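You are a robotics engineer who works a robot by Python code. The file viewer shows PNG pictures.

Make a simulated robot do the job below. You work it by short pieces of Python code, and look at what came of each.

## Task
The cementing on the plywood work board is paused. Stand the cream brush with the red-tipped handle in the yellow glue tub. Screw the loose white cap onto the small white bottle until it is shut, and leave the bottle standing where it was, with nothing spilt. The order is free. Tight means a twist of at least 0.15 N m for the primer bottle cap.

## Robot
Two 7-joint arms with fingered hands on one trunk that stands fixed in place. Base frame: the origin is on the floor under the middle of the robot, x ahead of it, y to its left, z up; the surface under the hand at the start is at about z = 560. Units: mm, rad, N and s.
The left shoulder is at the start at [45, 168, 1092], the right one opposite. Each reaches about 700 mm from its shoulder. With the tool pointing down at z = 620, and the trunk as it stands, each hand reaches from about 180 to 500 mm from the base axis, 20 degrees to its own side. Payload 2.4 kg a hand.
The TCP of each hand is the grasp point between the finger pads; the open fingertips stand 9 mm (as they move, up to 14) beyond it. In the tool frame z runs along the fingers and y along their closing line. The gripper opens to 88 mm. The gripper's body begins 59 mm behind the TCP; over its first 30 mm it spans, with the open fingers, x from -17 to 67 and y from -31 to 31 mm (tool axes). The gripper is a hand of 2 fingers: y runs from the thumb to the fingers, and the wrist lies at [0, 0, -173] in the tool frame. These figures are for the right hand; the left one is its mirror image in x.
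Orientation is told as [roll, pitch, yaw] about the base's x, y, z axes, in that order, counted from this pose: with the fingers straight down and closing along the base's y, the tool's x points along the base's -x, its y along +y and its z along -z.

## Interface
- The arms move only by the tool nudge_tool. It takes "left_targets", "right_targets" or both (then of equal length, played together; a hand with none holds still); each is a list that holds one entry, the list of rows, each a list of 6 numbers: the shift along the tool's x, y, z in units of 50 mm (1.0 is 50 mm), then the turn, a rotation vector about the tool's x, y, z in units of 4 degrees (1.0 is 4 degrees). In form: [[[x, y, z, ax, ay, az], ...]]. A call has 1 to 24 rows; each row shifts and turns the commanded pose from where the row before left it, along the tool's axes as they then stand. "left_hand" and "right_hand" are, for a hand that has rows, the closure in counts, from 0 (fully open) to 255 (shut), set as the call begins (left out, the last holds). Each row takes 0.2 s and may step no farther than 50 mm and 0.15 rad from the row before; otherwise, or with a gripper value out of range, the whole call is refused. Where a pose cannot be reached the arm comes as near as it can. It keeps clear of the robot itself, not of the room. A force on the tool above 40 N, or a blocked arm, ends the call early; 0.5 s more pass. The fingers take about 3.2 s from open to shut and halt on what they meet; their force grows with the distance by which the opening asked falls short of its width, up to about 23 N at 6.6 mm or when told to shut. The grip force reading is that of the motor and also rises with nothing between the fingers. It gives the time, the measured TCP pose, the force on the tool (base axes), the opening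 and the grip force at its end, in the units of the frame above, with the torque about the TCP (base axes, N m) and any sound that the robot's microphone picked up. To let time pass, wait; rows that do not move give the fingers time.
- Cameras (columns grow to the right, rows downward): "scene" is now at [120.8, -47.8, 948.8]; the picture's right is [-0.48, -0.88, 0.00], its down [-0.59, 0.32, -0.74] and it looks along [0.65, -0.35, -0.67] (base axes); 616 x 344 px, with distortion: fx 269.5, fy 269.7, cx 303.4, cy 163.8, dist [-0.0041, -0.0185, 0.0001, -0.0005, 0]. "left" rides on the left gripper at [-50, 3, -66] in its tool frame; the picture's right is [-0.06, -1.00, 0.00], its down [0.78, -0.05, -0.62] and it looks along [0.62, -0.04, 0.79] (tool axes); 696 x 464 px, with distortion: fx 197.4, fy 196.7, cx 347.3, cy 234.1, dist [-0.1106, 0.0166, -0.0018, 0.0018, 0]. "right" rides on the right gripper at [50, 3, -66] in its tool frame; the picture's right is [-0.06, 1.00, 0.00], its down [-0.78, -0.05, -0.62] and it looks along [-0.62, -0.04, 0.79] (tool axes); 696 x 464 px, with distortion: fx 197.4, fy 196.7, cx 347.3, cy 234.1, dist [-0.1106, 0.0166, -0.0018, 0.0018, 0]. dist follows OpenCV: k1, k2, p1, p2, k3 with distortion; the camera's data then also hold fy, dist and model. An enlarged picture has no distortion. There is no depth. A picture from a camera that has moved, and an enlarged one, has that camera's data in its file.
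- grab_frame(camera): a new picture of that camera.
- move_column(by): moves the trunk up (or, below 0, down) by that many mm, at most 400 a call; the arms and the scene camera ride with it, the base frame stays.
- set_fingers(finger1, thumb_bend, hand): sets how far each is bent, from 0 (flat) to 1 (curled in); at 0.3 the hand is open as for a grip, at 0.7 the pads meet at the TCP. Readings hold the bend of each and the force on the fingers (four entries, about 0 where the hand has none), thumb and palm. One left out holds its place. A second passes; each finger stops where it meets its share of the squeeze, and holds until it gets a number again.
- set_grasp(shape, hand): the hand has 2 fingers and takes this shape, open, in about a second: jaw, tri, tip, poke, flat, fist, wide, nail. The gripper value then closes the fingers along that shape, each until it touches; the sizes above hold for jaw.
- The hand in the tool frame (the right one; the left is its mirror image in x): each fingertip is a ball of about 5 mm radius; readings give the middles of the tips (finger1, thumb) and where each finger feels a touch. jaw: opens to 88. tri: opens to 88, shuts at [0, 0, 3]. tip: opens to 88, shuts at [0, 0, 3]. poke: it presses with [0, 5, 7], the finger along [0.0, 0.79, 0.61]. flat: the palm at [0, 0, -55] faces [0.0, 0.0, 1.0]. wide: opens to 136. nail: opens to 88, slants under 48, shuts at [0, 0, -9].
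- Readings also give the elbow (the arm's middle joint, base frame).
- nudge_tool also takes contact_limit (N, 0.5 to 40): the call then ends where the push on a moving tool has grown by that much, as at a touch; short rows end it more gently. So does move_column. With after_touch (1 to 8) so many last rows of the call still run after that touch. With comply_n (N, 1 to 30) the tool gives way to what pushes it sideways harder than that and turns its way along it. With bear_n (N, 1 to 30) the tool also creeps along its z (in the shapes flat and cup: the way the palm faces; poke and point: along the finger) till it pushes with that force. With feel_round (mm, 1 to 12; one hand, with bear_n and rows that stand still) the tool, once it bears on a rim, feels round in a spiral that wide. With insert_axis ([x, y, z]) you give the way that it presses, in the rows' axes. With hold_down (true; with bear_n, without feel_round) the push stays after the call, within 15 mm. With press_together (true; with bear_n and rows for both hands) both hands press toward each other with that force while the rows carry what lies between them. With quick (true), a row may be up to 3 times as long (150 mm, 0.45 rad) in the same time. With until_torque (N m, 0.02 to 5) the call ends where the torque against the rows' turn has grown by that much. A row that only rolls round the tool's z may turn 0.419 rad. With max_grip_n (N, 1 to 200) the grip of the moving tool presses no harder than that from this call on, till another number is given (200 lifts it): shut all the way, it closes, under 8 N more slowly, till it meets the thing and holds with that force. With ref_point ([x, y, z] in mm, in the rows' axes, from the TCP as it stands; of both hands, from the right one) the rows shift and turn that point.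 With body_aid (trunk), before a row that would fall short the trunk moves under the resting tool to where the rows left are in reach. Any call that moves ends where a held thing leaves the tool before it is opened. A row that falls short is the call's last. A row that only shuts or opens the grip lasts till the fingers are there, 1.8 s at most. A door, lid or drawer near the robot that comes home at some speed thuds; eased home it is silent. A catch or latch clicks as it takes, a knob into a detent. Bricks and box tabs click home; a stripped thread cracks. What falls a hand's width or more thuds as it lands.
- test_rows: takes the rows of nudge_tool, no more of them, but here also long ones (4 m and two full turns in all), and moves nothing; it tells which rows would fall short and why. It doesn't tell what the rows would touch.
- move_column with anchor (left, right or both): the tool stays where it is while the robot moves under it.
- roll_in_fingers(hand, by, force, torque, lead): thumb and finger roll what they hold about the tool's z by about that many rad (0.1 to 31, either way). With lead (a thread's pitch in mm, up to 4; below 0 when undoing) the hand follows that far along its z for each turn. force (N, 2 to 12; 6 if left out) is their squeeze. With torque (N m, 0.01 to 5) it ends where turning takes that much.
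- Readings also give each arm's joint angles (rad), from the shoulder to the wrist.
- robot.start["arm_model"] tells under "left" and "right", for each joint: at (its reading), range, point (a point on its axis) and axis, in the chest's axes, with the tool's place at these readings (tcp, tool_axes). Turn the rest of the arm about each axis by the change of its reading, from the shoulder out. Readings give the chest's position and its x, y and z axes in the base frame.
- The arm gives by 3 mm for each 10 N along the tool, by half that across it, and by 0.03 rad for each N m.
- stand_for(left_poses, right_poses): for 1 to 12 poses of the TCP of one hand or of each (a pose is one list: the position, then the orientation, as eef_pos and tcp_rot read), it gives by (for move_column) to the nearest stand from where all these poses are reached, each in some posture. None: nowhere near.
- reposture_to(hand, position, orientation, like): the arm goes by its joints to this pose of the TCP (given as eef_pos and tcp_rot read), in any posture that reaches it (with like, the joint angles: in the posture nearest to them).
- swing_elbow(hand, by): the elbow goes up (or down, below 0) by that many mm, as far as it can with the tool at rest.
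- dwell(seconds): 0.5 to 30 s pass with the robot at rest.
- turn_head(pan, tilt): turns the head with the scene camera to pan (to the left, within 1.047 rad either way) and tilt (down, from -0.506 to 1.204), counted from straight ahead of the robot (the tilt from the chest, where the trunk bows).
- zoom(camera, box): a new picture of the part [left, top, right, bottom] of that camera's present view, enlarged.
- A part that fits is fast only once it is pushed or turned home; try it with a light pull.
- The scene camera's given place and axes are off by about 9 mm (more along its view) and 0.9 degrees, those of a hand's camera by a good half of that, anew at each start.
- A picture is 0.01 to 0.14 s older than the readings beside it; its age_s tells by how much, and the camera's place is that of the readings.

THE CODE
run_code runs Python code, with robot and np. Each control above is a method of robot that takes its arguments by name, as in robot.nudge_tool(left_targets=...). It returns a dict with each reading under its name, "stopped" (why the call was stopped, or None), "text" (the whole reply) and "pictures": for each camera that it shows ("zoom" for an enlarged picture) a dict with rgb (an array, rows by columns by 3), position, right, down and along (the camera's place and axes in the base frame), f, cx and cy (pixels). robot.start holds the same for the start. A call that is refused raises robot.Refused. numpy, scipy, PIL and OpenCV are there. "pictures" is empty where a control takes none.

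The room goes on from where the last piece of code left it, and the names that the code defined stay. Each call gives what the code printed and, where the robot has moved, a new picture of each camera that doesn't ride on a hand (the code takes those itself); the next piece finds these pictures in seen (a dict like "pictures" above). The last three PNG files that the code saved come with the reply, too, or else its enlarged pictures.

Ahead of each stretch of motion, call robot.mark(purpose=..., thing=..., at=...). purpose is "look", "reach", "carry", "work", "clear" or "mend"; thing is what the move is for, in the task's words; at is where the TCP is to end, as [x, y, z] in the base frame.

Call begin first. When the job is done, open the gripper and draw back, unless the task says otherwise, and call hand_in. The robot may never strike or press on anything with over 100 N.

Request:
begin()

```text
The code runs in /workdir/runs/start0.
time: 0.0
left_eef_pos: [359.1, -7.3, 942.6]
left_tcp_rot: [0.001, 0.002, -0.002]
left_wrist_force: [-0.3, -0.6, -0.1]
left_ft_torque: [0.01, 0.02, 0.03]
left_finger_gap: 87.8
left_grasp_force: 0.1
left_shape: jaw
left_bend: [0.3, 0.3]
left_finger forces: [0.0, 0.0, 0.0, 0.0, 0.0, 0.0]
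left_fingertips: [[0.0, 48.6, 3.8], [0.5, -50.0, 2.9]]
left_joint angles: [1.335, 0.276, -1.094, 1.855, 1.339, -2.012, 3.018]
left_elbow: [302.9, 219.9, 1015.4]
right_eef_pos: [259.7, -341.4, 892.7]
right_tcp_rot: [-0.002, 0.001, 0.001]
right_wrist_force: [-0.5, -0.1, 0.0]
right_ft_torque: [-0.01, -0.03, 0.0]
right_finger_gap: 88.0
right_grasp_force: 0.0
right_shape: jaw
right_bend: [0.3, 0.3]
right_finger forces: [0.1, 0.0, 0.0, 0.1, 0.0, 0.0]
right_fingertips: [[-0.2, 48.6, 3.7], [-0.3, -48.9, 3.2]]
right_joint angles: [-0.464, 1.25, 0.637, 2.255, 1.386, -1.775, -1.089]
right_elbow: [26.1, -427.0, 1023.3]
trunk travel left (down, up): [-323.0, 527.0]
chest position: [29.0, -1.3, 1093.3]
chest axes: [[0.9946, 0.0002, -0.104], [0.0, 1.0, 0.0014], [0.104, -0.0014, 0.9946]]
head pan, tilt: [-0.497, 0.737]
at 0 s; pictures: scene
```

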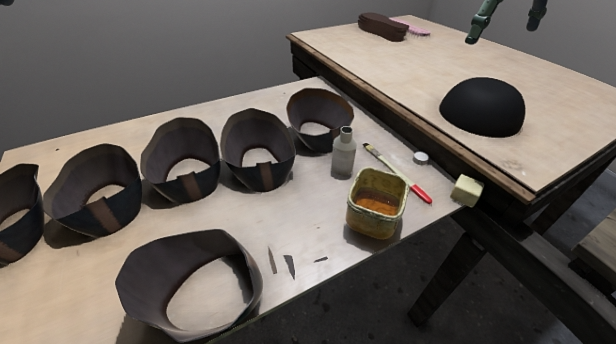

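```python
from PIL import Image
import cv2
print(robot.start.keys())
print(robot.start['arm_model'])
s=robot.start['pictures']['scene']
print({k:v for k,v in s.items() if k!='rgb'})
z=robot.zoom(camera='scene',box=[310,110,490,250])
print({k:v for k,v in z['pictures']['zoom'].items() if k!='rgb'}, z['pictures']['zoom']['rgb'].shape)
Image.fromarray(z['pictures']['zoom']['rgb']).save('z.png')
for c in ['left','right']:
    r=robot.grab_frame(camera=c)
    p=r['pictures'][c]
    print({k:v for k,v in p.items() if k!='rgb'})
    Image.fromarray(p['rgb']).save(c+'.png')
    globals()['p0_'+c]=p
```

```text
dict_keys(['stopped', 'text', 'time', 'left_eef_pos', 'left_tcp_rot', 'left_wrist_force', 'left_ft_torque', 'left_finger_gap', 'left_grasp_force', 'left_shape', 'left_bend', 'left_finger forces', 'left_fingertips', 'left_joint angles', 'left_elbow', 'right_eef_pos', 'right_tcp_rot', 'right_wrist_force', 'right_ft_torque', 'right_finger_gap', 'right_grasp_force', 'right_shape', 'right_bend', 'right_finger forces', 'right_fingertips', 'right_joint angles', 'right_elbow', 'trunk travel left (down, up)', 'chest position', 'chest axes', 'head pan, tilt', 'pictures', 'arm_model'])
{'left': {'at': [1.33448, 0.27594, -1.0938, 1.85598, 1.33867, -2.01236, 3.01733], 'range': [[-1.15192, 2.96706], [-0.40143, 2.56563], [-2.56563, 2.56563], [0.03491, 2.51327], [-2.86234, 2.86234], [-2.00713, 2.00713], [-3.00197, 3.00197]], 'point': [[16.8, 105.3, 0.0], [16.8, 169.4, -0.1], [92.7, 191.5, -18.2], [279.3, 219.5, -49.6], [311.8, 148.5, -17.4], [322.7, -3.7, 57.1], [328.5, -3.8, 2.4]], 'axis': [[-0.0002, -1.0, 0.0014], [0.2313, 0.0014, 0.9729], [-0.9361, -0.272, 0.223], [-0.0839, -0.443, -0.8926], [-0.0644, 0.8963, -0.4388], [-0.987, -0.122, -0.1044], [-0.1054, 0.0025, 0.9944]], 'slides': [False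, False, False, False, False, False, False], 'tcp': [340.9, -4.1, -115.1], 'tool_axes': [[-0.9944, 0.0019, -0.1054], [0.0022, 1.0, -0.0023], [0.1054, -0.0025, -0.9944]]}, 'right': {'at': [-0.46391, 1.24983, 0.63705, 2.25584, 1.38614, -1.7757, -1.08874], 'range': [[-1.15192, 2.96706], [-0.40143, 2.56563], [-2.56563, 2.56563], [0.03491, 2.51327], [-2.86234, 2.86234], [-2.00713, 2.00713], [-3.00197, 3.00197]], 'point': [[16.7, -102.1, 0.3], [16.7, -166.2, 0.4], [5.3, -243.2, -22.4], [5.4, -428.1, -71.6], [86.5, -415.2, -51.6], [229.2, -337.9, -1.9], [235.0, -338.1, -56.6]], 'axis': [[-0.0002, -1.0, 0.0014], [-0.8956, 0.0008, 0.4448], [-0.1405, -0.9493, -0.2812], [-0.1935, -0.2522, 0.9481], [0.8408, 0.4554, 0.2927], [0.4614, -0.8856, 0.0522], [0.106, -0.0034, -0.9944]], 'slides': [False, False, False, False, False, False, False], 'tcp': [247.5, -338.5, -174.0], 'tool_axes': [[-0.9944, -0.0009, -0.106], [-0.0006, 1.0, -0.0035], [0.106, -0.0034, -0.9944]]}}
{'position': array([120.8, -47.8, 948.8]), 'right': array([-4.767e-01, -8.791e-01,  1.000e-04]), 'down': array([-0.5926,  0.3212, -0.7387]), 'along': array([ 0.6493, -0.3522, -0.6741]), 'f': 269.5, 'cx': 303.4, 'cy': 163.8, 'fy': 269.7, 'dist': array([-0.0041, -0.0185,  0.0001, -0.0005,  0.    ]), 'model': 'radial', 'age_s': 0.026}
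{'position': array([120.8, -47.8, 948.8]), 'right': array([-4.767e-01, -8.791e-01,  1.000e-04]), 'down': array([-0.5926,  0.3212, -0.7387]), 'along': array([ 0.6493, -0.3522, -0.6741]), 'f': 661.3, 'cx': 68.6, 'cy': 133.0, 'age_s': 0.026} (346, 616, 3)
{'position': array([ 409. ,   -2.4, 1008.4]), 'right': array([ 0.0601, -0.9982, -0.0013]), 'down': array([-0.7838, -0.0479,  0.6191]), 'along': array([-0.6181, -0.0362, -0.7852]), 'f': 197.4, 'cx': 347.3, 'cy': 234.1, 'fy': 196.7, 'dist': array([-0.1106,  0.0166, -0.0018,  0.0018,  0.    ]), 'model': 'radial', 'age_s': 0.052}
{'position': array([ 209.5, -336.9,  958.8]), 'right': array([6.140e-02, 9.981e-01, 3.000e-04]), 'down': array([ 0.7852, -0.0485,  0.6173]), 'along': array([ 0.6162, -0.0377, -0.7867]), 'f': 197.4, 'cx': 347.3, 'cy': 234.1, 'fy': 196.7, 'dist': array([-0.1106,  0.0166, -0.0018,  0.0018,  0.    ]), 'model': 'radial', 'age_s': 0.034}
at 0 s; pictures: z.png, left.png, right.png
```

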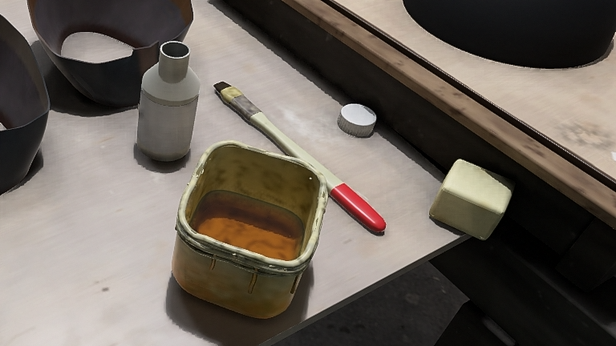

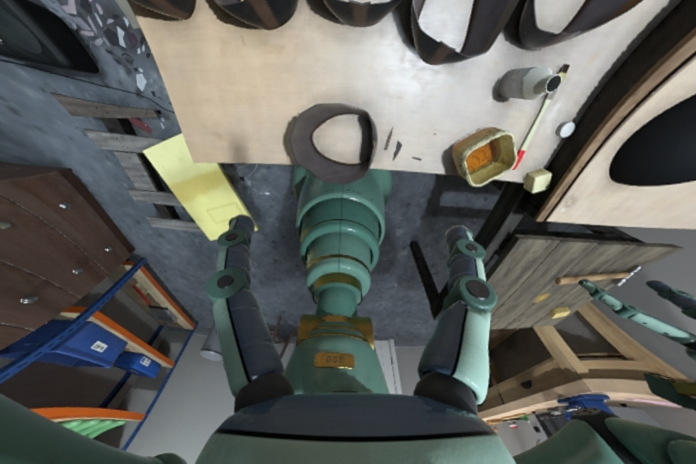

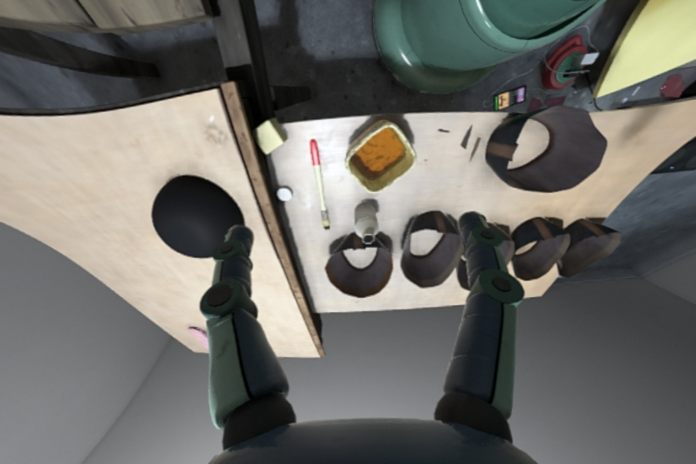

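```python
from scipy.spatial.transform import Rotation as Rot
def ray(p,u,v):
    fy=p.get('fy',p['f'])
    if 'dist' in p:
        K=np.array([[p['f'],0,p['cx']],[0,fy,p['cy']],[0,0,1.]])
        xy=cv2.undistortPointsIter(np.array([[[u,v]]],float),K,np.array(p['dist'],float),None,None,(3,100,1e-9))[0,0]
    else: xy=[(u-p['cx'])/p['f'],(v-p['cy'])/fy]
    d=np.array(p['right'])*xy[0]+np.array(p['down'])*xy[1]+np.array(p['along'])
    return np.array(p['position'],float),d/np.linalg.norm(d)
def onz(p,u,v,z):
    o,d=ray(p,u,v); return o+d*(z-o[2])/d[2]
def tri(*obs):
    A=np.zeros((3,3));b=np.zeros(3);rs=[]
    for p,u,v in obs:
        o,d=ray(p,u,v);M=np.eye(3)-np.outer(d,d);A+=M;b+=M@o;rs.append((o,M))
    x=np.linalg.solve(A,b)
    return x.round(1),[round(float(np.linalg.norm(M@(x-o))),1) for o,M in rs]
def proj(p,X):
    X=np.atleast_2d(np.array(X,float))-p['position']
    c=np.stack([X@p['right'],X@p['down'],X@p['along']],1)
    K=np.array([[p['f'],0,p['cx']],[0,p.get('fy',p['f']),p['cy']],[0,0,1.]])
    return cv2.projectPoints(c,np.zeros(3),np.zeros(3),K,np.array(p.get('dist',np.zeros(5)),float))[0][:,0]
def zoom(cam,box,name,sc=2):
    p=robot.zoom(camera=cam,box=[int(b) for b in box])['pictures']['zoom']
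    show(p,name,sc); return p
def show(p,name,sc=2,grid=True):
    im=cv2.resize(p['rgb'],None,fx=sc,fy=sc,interpolation=cv2.INTER_CUBIC).copy()
    if grid:
        h,w=p['rgb'].shape[:2]
        for x in range(0,w,50):
            X=int((x+.5)*sc);cv2.line(im,(X,0),(X,8),(0,255,255),1);cv2.putText(im,str(x),(X+2,20),0,0.4,(0,255,255),1)
            for y in range(50,h,50): cv2.circle(im,(X,int((y+.5)*sc)),1,(0,255,255),-1)
        for y in range(0,h,50):
            Y=int((y+.5)*sc);cv2.line(im,(0,Y),(8,Y),(0,255,255),1);cv2.putText(im,str(y),(10,Y+4),0,0.4,(0,255,255),1)
    Image.fromarray(im).save(name+'.png')
zs=zoom('scene',[320,115,460,245],'a')
zl=zoom('left',[440,55,590,195],'b')
zr=zoom('right',[265,110,425,255],'c')
print(zl['rgb'].shape)
```

```text
(460, 696, 3)
at 0 s; pictures: a.png, b.png, c.png
```

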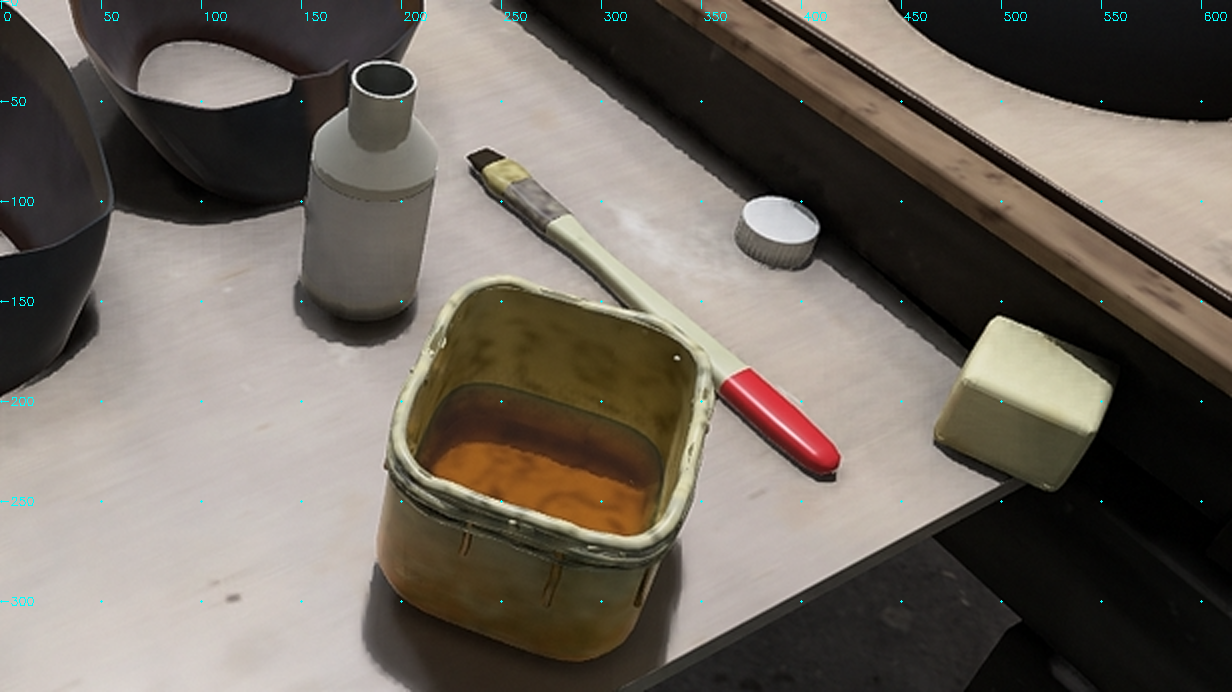

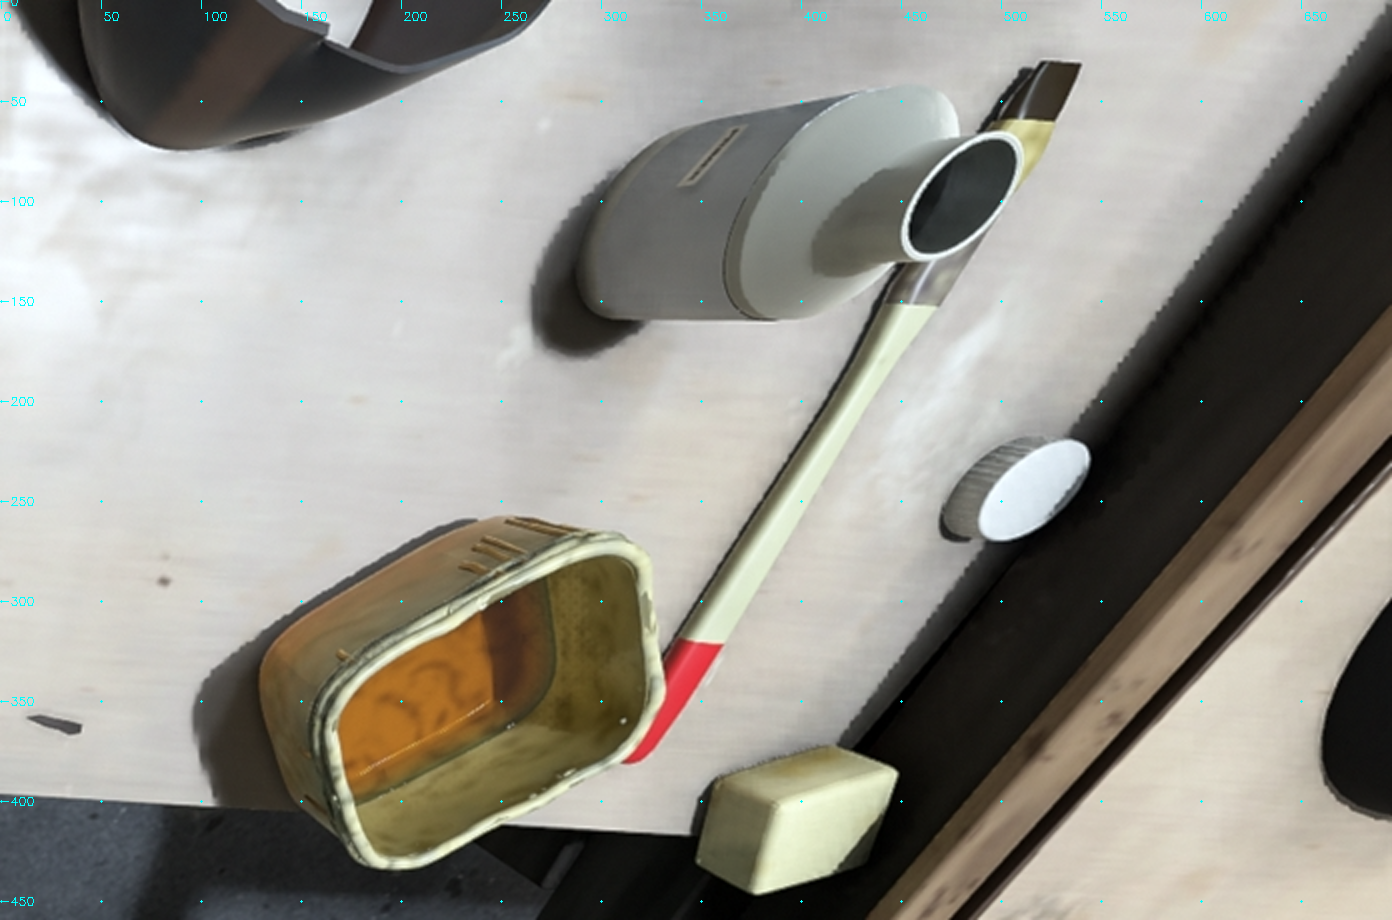

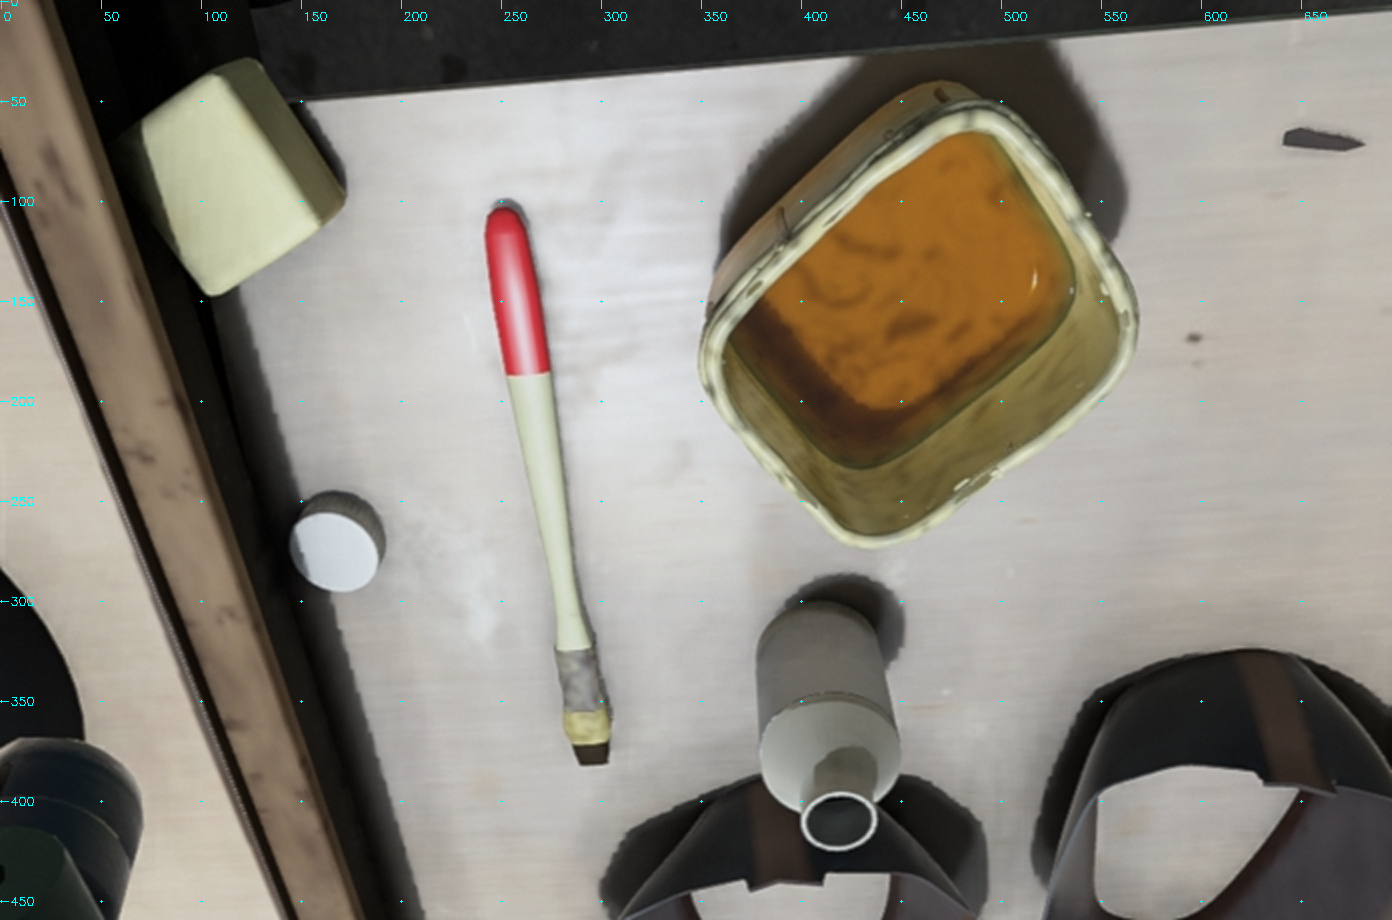

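```python
def H(p,x,y,sc=2): return (p,(x+.5)/sc-.5,(y+.5)/sc-.5)
pts={
'neck':[H(zs,383,79),H(zl,962,196),H(zr,839,820)],
'cap':[H(zs,780,219),H(zl,1034,490),H(zr,335,551)],
'redend':[H(zs,833,470),H(zr,502,208)],
'redline':[H(zs,735,373),H(zl,702,643),H(zr,528,374)],
'ferr':[H(zs,559,220),H(zl,913,305),H(zr,574,649)],
'tip':[H(zs,478,152),H(zl,1061,62),H(zr,594,765)],
'spot':[H(zs,233,598),H(zl,164,581),H(zr,1193,338)],
'blockA':[H(zs,1000,317),H(zl,835,747),H(zr,212,296)],
}
for k,v in pts.items():
    print(k,tri(*v), [tri(v[i],v[j])[0] for i in range(len(v)) for j in range(i+1,len(v))])
print(onz(*H(zs,233,598),560),onz(*H(zl,164,581),560),onz(*H(zr,1193,338),560))
```

```text
neck (array([ 449.8, -314. ,  663.3]), [6.8, 3.2, 5.0]) [array([ 452.8, -323.2,  653.2]), array([ 448.1, -312.6,  663.1]), array([ 450.7, -311.8,  669.2])]
cap (array([ 390. , -484.6,  573.1]), [5.6, 4.2, 3.3]) [array([ 389.5, -488.9,  568.9]), array([ 394.7, -488.6,  563.5]), array([ 389.7, -481.4,  581.4])]
redend (array([ 288.2, -407.7,  559.1]), [0.0, 0.0]) [array([ 288.2, -407.7,  559.1])]
redline (array([ 333.9, -405.1,  570.7]), [3.1, 2.4, 2.0]) [array([ 332.9, -404.4,  570.8]), array([ 336.9, -407.1,  564.1]), array([ 333.8, -404.5,  575.1])]
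ferr (array([ 436.4, -406. ,  569.5]), [5.7, 2.4, 4.7]) [array([ 437.2, -413.3,  561.3]), array([ 438.1, -406.4,  566. ]), array([ 436.8, -403.3,  576.5])]
tip (array([ 492.2, -406.4,  567.7]), [7.3, 2.7, 5.8]) [array([ 495.9, -418.1,  555. ]), array([ 491.6, -405.5,  566.8]), array([ 492.5, -402.9,  575.6])]
spot (array([ 338.8, -191. ,  568.2]), [2.9, 2.2, 1.9]) [array([ 340. , -193.9,  563. ]), array([ 335.7, -191.5,  573.3]), array([ 339.7, -189.5,  567.7])]
blockA (array([ 300.5, -494.9,  577.2]), [4.5, 8.4, 4.5]) [array([ 298.3, -486.3,  582.3]), array([ 301.8, -497.2,  580.9]), array([ 300.7, -497.3,  569.9])]
[ 342.13762149 -196.71475199  560.        ] [ 339.56666191 -193.40950191  560.        ] [ 341.17019964 -185.98541806  560.        ]
at 0 s; pictures: none, as the robot has not moved
```

```python
zs2=zoom('scene',[240,220,360,290],'a')
zl2=zoom('left',[360,110,450,175],'b')
zr2=zoom('right',[410,105,510,175],'c')
```

```text
at 0 s; pictures: a.png, b.png, c.png
```

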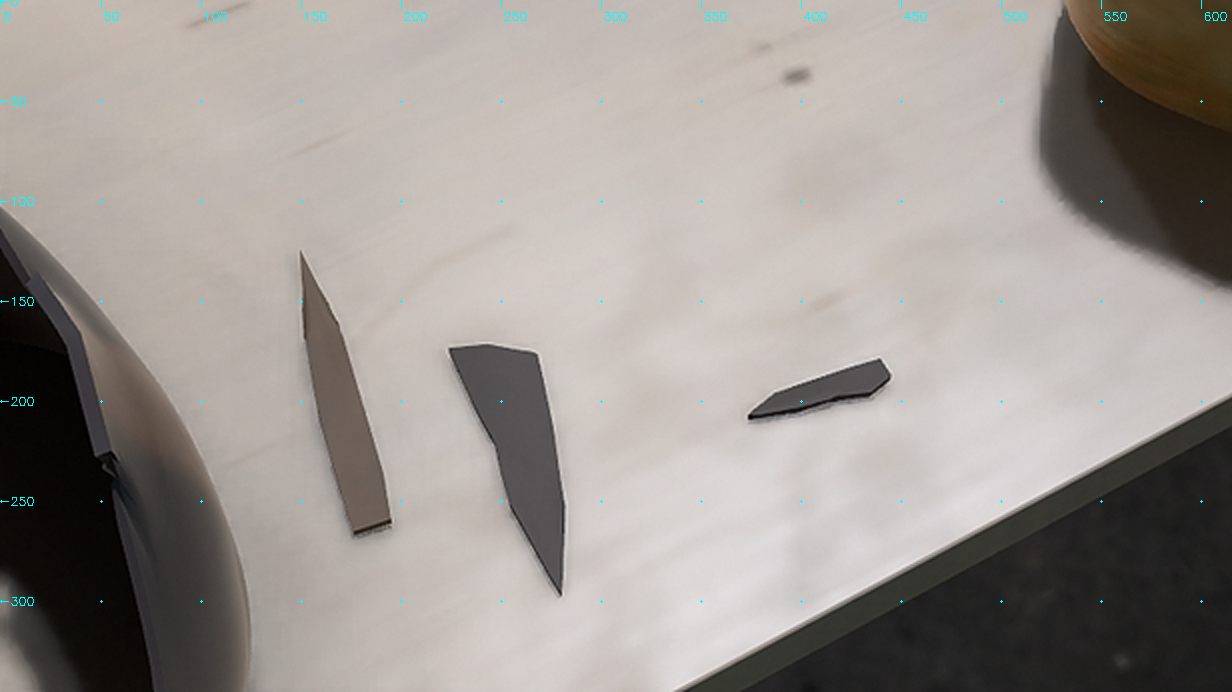

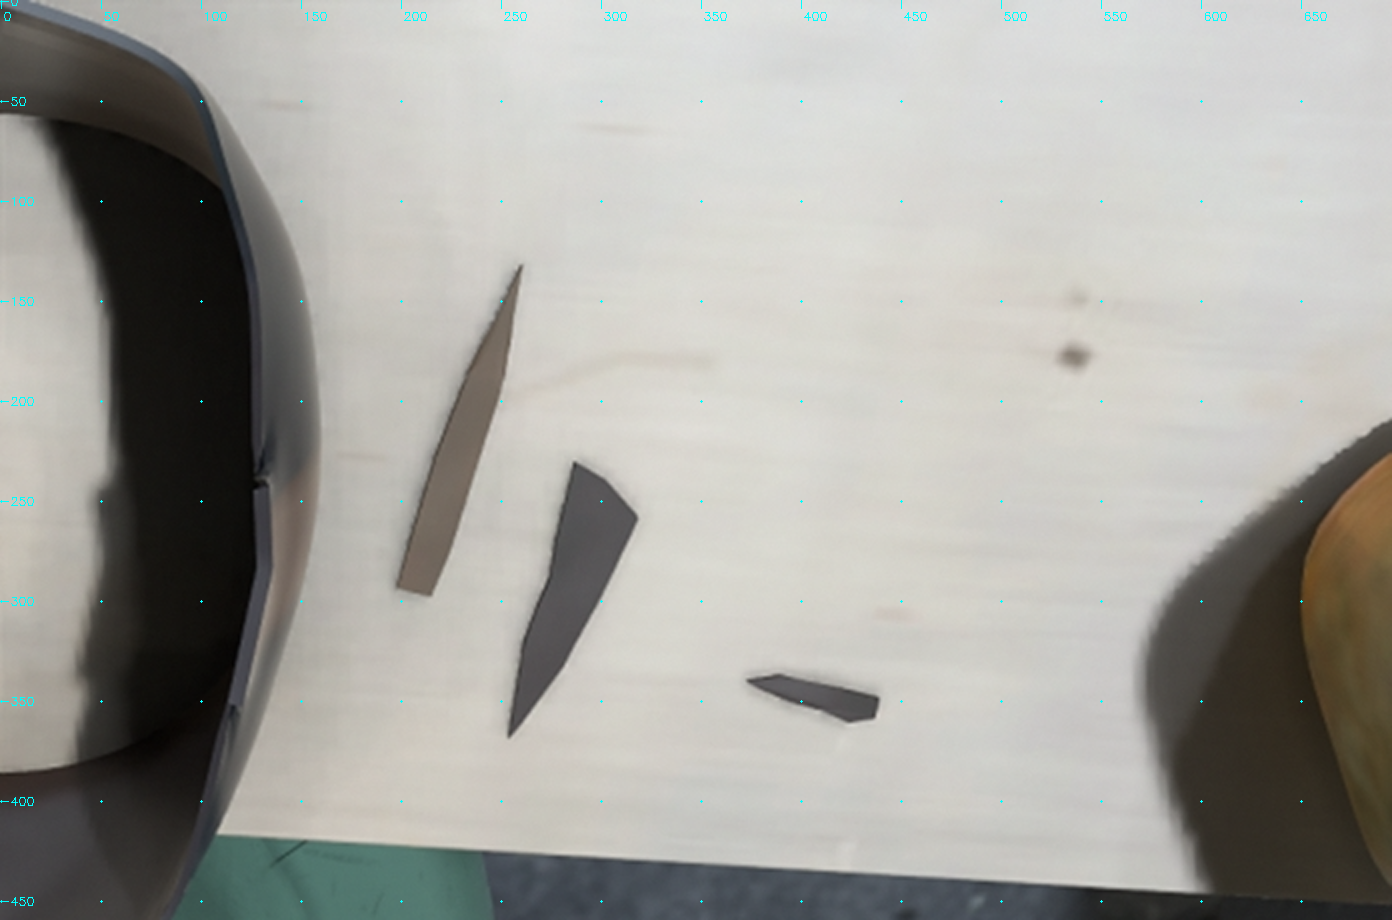

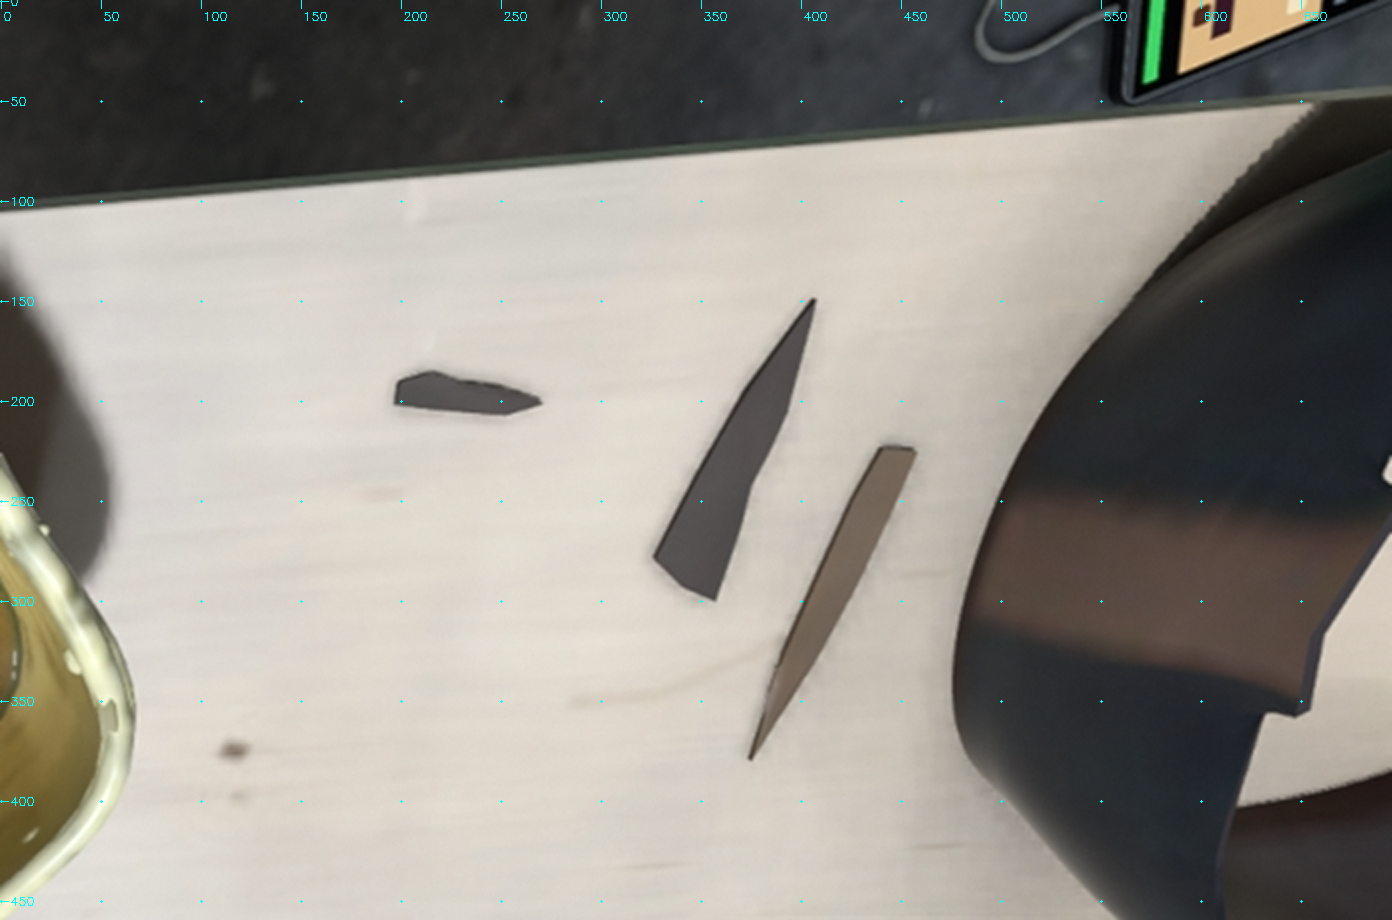

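```python
zs3=zoom('scene',[270,0,616,230],'a')
zl3=zoom('left',[480,0,696,240],'b')
zr3=zoom('right',[150,60,420,370],'c')
```

```text
at 0 s; pictures: a.png, b.png, c.png
```

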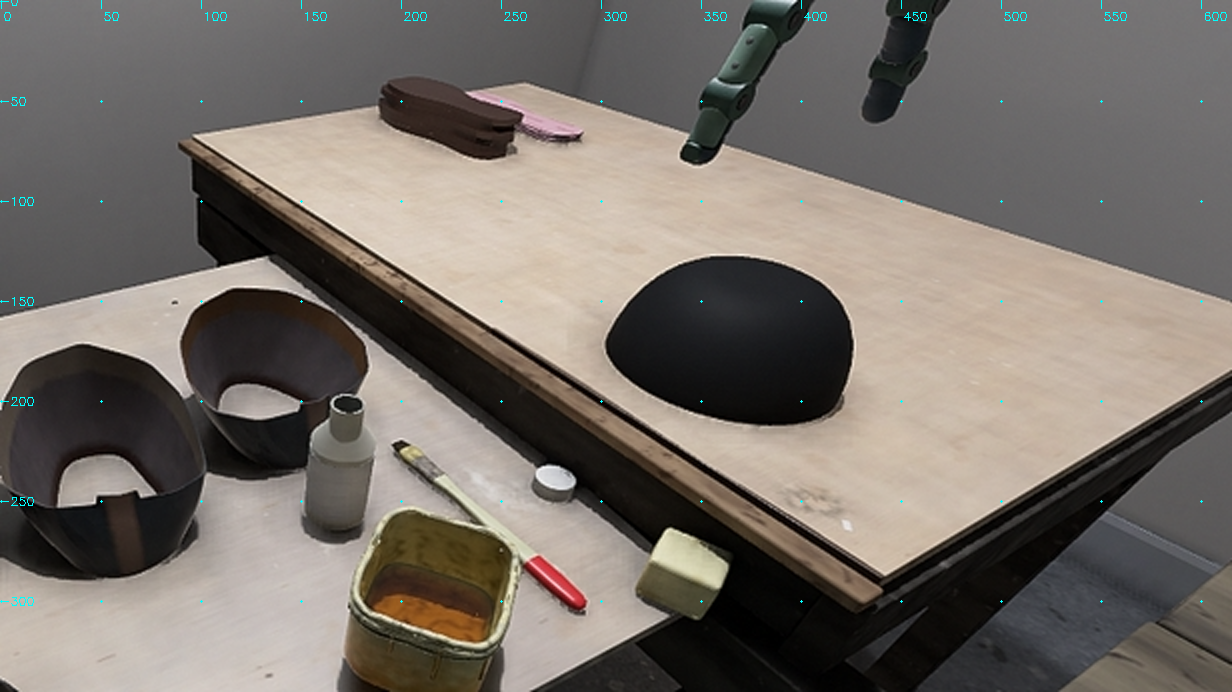

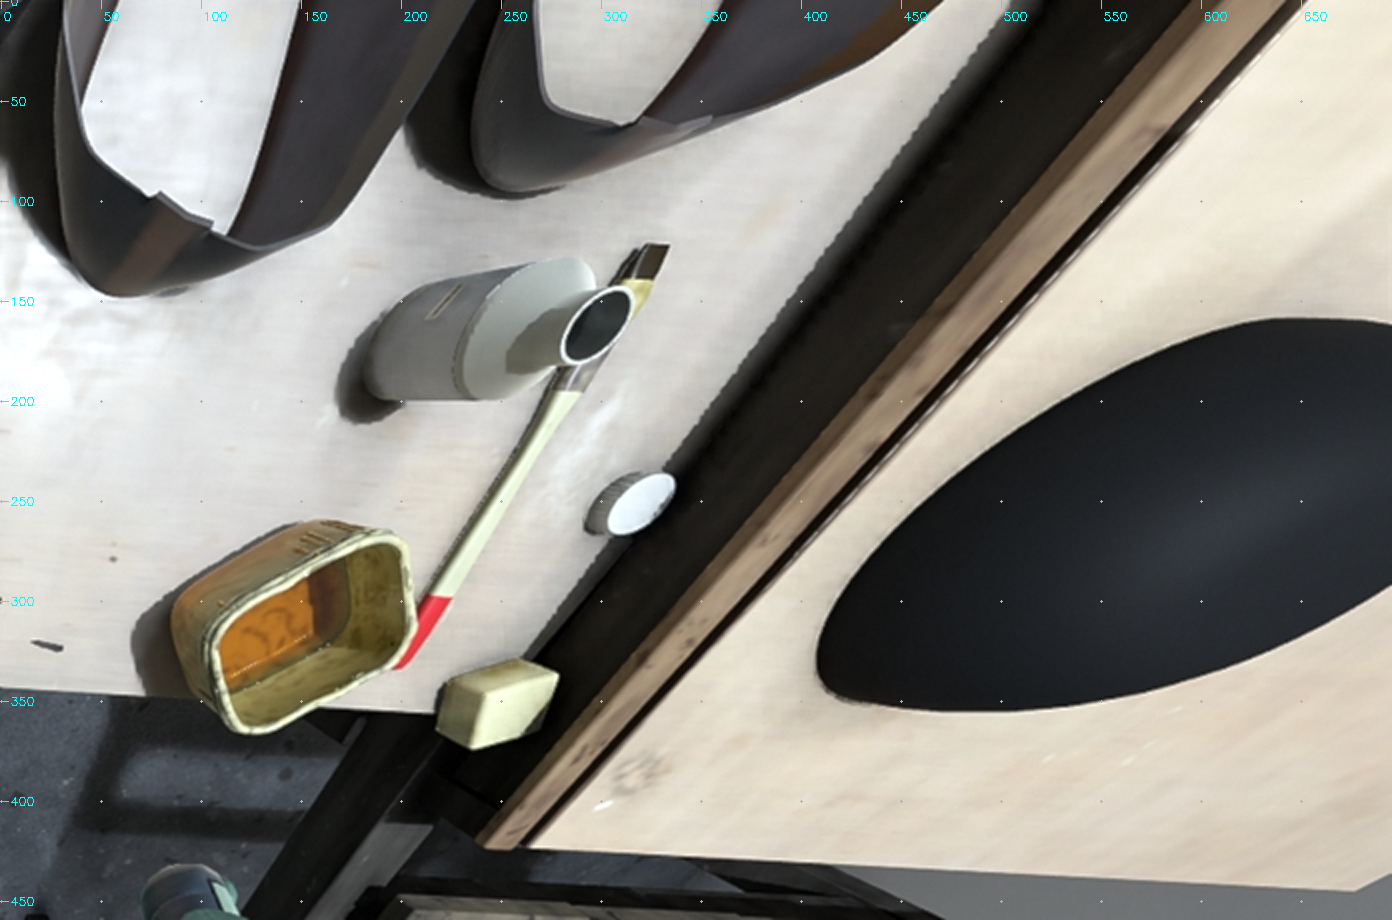

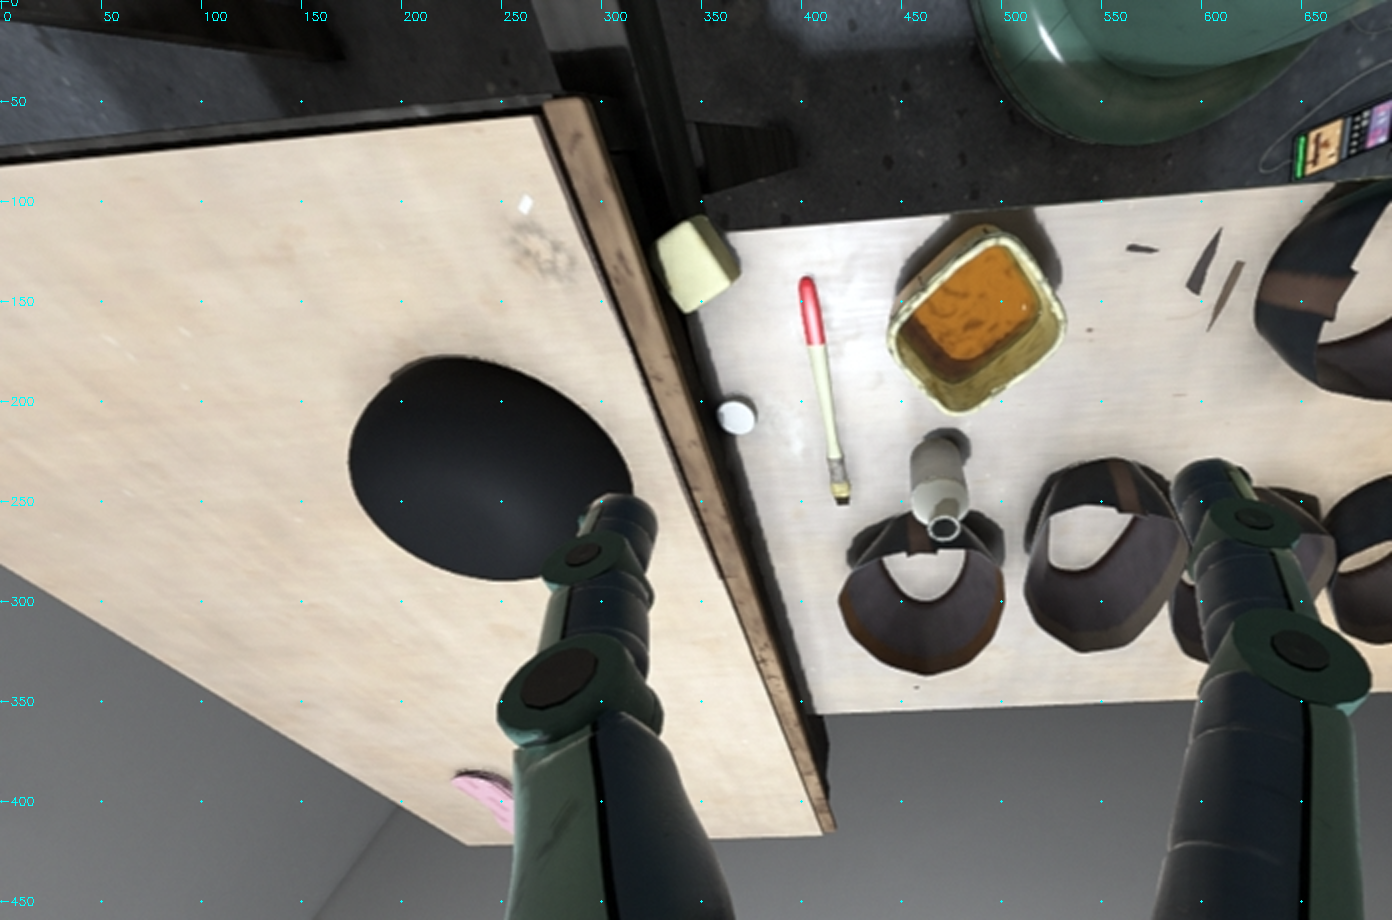

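```python
from scipy.optimize import least_squares
for p in (zs,zs2,zs3): p['cam']='scene'
for p in (zl,zl2,zl3,p0_left): p['cam']='left'
for p in (zr,zr2,zr3,p0_right): p['cam']='right'
_zoom=zoom
def zoom(cam,box,name,sc=2):
    p=_zoom(cam,box,name,sc);p['cam']=cam;return p
pts.pop('blockA'); pts.pop('redend')
pts.update({
'spot':[H(zs2,796,76),H(zl2,1073,356),H(zr2,234,750)],
's1':[H(zs2,301,251),H(zl2,522,265),H(zr2,750,760)],
's2':[H(zs2,449,349),H(zl2,574,462),H(zr2,716,601)],
's3':[H(zs2,561,594),H(zl2,509,738),H(zr2,815,299)],
's4':[H(zs2,749,415),H(zl2,747,680),H(zr2,542,403)],
's5':[H(zs2,881,359),H(zl2,879,698),H(zr2,395,404)],
'white':[H(zs3,847,525),H(zl3,603,806),H(zr3,525,204)],
'tc':[H(zs3,885,579),H(zl3,530,848),H(zr3,534,116)],
'tfar':[H(zs3,193,135),H(zr3,823,834)],
'tfar2':[H(zs3,524,83),H(zr3,467,845)],
'spot2':[H(zs3,175,302),H(zr3,917,687)],
'rail':[H(zs3,860,606),H(zl3,487,849),H(zr3,581,98)],
'railfar':[H(zs3,179,143),H(zr3,836,830)],
'cup2a':[H(zs3,97,496),H(zl3,160,193),H(zr3,1149,508)],
})
pts.pop('cup2a')
cal={c:np.zeros(6) for c in ('scene','left','right')}
def corr(p,c=None):
    c=(c or cal)[p['cam']]
    R=np.stack([p['right'],p['down'],p['along']],1)
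    q=dict(p);q['position']=np.array(p['position'])+R@c[:3]
    R2=R@Rot.from_rotvec(c[3:]).as_matrix()
    q['right'],q['down'],q['along']=R2.T
    return q
def normxy(p,u,v):
    o,d=ray(p,u,v);return np.array([d@p['right'],d@p['down']])/(d@p['along'])
known={}
planes={'board':[('spot',0),('spot2',0),('s1',1),('s2',1),('s3',1),('s4',1),('s5',1)],'table':[('white',0),('tc',0),('tfar',0),('tfar2',0)]}
sig={'rail':3,'railfar':3,'redline':2,'ferr':2,'tip':2}
def BA(verbose=True):
    names=list(pts);X0=np.array([tri(*pts[k])[0] if k not in known else known[k][0] for k in names])
    obs=[(i,p,normxy(p,u,v),sig.get(k,1)) for i,k in enumerate(names) for p,u,v in pts[k]]
    def f(x):
        c={'scene':x[:6],'left':x[6:12],'right':x[12:18]};zb,zt=x[18:20];X=x[20:].reshape(-1,3)
        r=[];cache={}
        for i,p,xy,s in obs:
            if id(p) not in cache: cache[id(p)]=corr(p,c)
            q=cache[id(p)];d=X[i]-q['position'];dep=d@q['along']
            r+=list((np.array([d@q['right'],d@q['down']])/dep-xy)/(s*np.hypot(0.0008,0.3/dep)*(1+xy@xy)))
        r+=list(c['scene']/[5,5,8,.009,.009,.009])+list(c['left']/[3,3,4,.005,.005,.005])+list(c['right']/[3,3,4,.005,.005,.005])
        for k,h in planes['board']: r.append((X[names.index(k),2]-zb-h)/0.5)
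        for k,h in planes['table']: r.append((X[names.index(k),2]-zt-h)/0.5)
        for k,(P,s) in known.items(): r+=list((X[names.index(k)]-P)/s)
        r.append((zb-560)/5)
        return np.array(r)
    s=least_squares(f,np.r_[np.zeros(18),560,650,X0.ravel()],x_scale='jac',loss='soft_l1')
    x=s.x;cal.update({'scene':x[:6],'left':x[6:12],'right':x[12:18]})
    P=dict(zip(names,x[20:].reshape(-1,3)))
    sd=np.sqrt(np.diag(np.linalg.pinv(s.jac.T@s.jac)))
    if verbose:
        print('cost',s.cost,len(s.fun),'z',x[18:20],sd[18:20])
        for c in cal: print(c,cal[c][:3].round(1),np.degrees(cal[c][3:]).round(2))
        for i,k in enumerate(names): print(k,P[k].round(1),sd[20+3*i:23+3*i].round(1))
    return P
np.set_printoptions(suppress=True,precision=3,linewidth=160)
R0=np.diag([-1.,1,-1])
def Rof(rpy): return Rot.from_euler('xyz',rpy).as_matrix()@R0
def rpyof(R): return Rot.from_matrix(R@R0).as_euler('xyz')
st=robot.start
Rr=Rof(st['right_tcp_rot']);ft=[np.array(st['right_eef_pos'])+Rr@np.array(t) for t in st['right_fingertips']]
print(proj(zs3,ft)*2,proj(zr3,ft)*2)
P=BA()
print(proj(corr(zs3),ft)*2,proj(corr(zr3),ft)*2)
```

```text
[[741.66   95.806]
 [927.359  55.131]] [[1161.559  482.884]
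 [ 615.526  513.376]]
cost 11.256413922047853 130 z [563.269 637.844] [4.188 4.218]
scene [ -2.9  -0.7 -25.1] [ 0.28 -0.37 -0.78]
left [-0.3  0.1  1. ] [-0.06  0.03 -0.12]
right [-1.5 -0.5  4. ] [ 0.34 -0.32  0.26]
neck [ 451.6 -315.1  663.4] [3.2 3.2 3.6]
cap [ 388.8 -485.   576.7] [3.3 4.8 4.5]
redline [ 333.2 -407.2  572.1] [3.1 4.2 4.8]
ferr [ 436.6 -407.4  570.8] [3.5 4.2 4.8]
tip [ 492.9 -407.5  568.8] [4.  4.3 4.9]
spot [ 339.2 -191.2  563.1] [2.8 2.8 4.2]
s1 [346.8 -98.9 564.3] [2.8 2.7 4.2]
s2 [ 318.9 -113.6  564.3] [2.8 2.7 4.2]
s3 [ 273.9 -112.1  564.3] [2.8 2.7 4.2]
s4 [ 286.1 -151.6  564.3] [2.8 2.7 4.2]
s5 [ 284.6 -175.6  564.3] [2.8 2.7 4.2]
white [ 224.6 -544.   637.9] [3.4 5.4 4.2]
tc [ 188.3 -519.8  637.8] [3.5 5.1 4.2]
tfar [1131.5 -520.9  637.9] [12.   6.7  4.2]
tfar2 [ 1139.9 -1156.7   637.8] [15.8 17.3  4.3]
spot2 [ 822.  -346.8  563.4] [6.9 4.5 4.2]
rail [ 183.4 -495.4  632. ] [3.7 5.9 5.8]
railfar [1134.4 -499.8  630.4] [20.2  8.5  7.6]
[[707.844 149.245]
 [883.791 108.651]] [[1187.309  485.468]
 [ 614.579  520.098]]
at 0 s; pictures: none, as the robot has not moved
```

```python
zf=zoom('scene',[450,0,560,60],'a')
zfr=zoom('right',[200,190,520,330],'b')
zfl=zoom('left',[200,190,520,330],'c')
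Rl=Rof(st['left_tcp_rot']);ftl=[np.array(st['left_eef_pos'])+Rl@np.array(t) for t in st['left_fingertips']]
def overlay(p,name,polys=[],dots=[],sc=2):
    im=cv2.resize(p['rgb'],None,fx=sc,fy=sc,interpolation=cv2.INTER_CUBIC).copy();q=corr(p)
    for pl in polys:
        uv=(proj(q,pl)+.5)*sc-.5
        cv2.polylines(im,[(uv*16).round().astype(np.int32)],False,(0,255,0),1,cv2.LINE_AA,4)
    for d in dots:
        uv=(proj(q,d)[0]+.5)*sc-.5
        cv2.circle(im,(int(round(uv[0])),int(round(uv[1]))),2,(255,0,255),-1)
    Image.fromarray(im).save(name+'.png')
def circ(c,r,ax=(0,0,1)):
    ax=np.array(ax,float);ax/=np.linalg.norm(ax);a=np.cross(ax,[1,.1,.2]);a/=np.linalg.norm(a);b=np.cross(ax,a)
    t=np.linspace(0,2*np.pi,49)[:,None];return np.array(c)+r*(np.cos(t)*a+np.sin(t)*b)
overlay(zf,'a',[circ(t,5,t-zf['position']) for t in ft],ft)
overlay(zfr,'b',[circ(t,5,t-zfr['position']) for t in ft],ft)
overlay(zfl,'c',[circ(t,5,t-zfl['position']) for t in ftl],ftl)
```

```text
at 0 s; pictures: a.png, b.png, c.png
```

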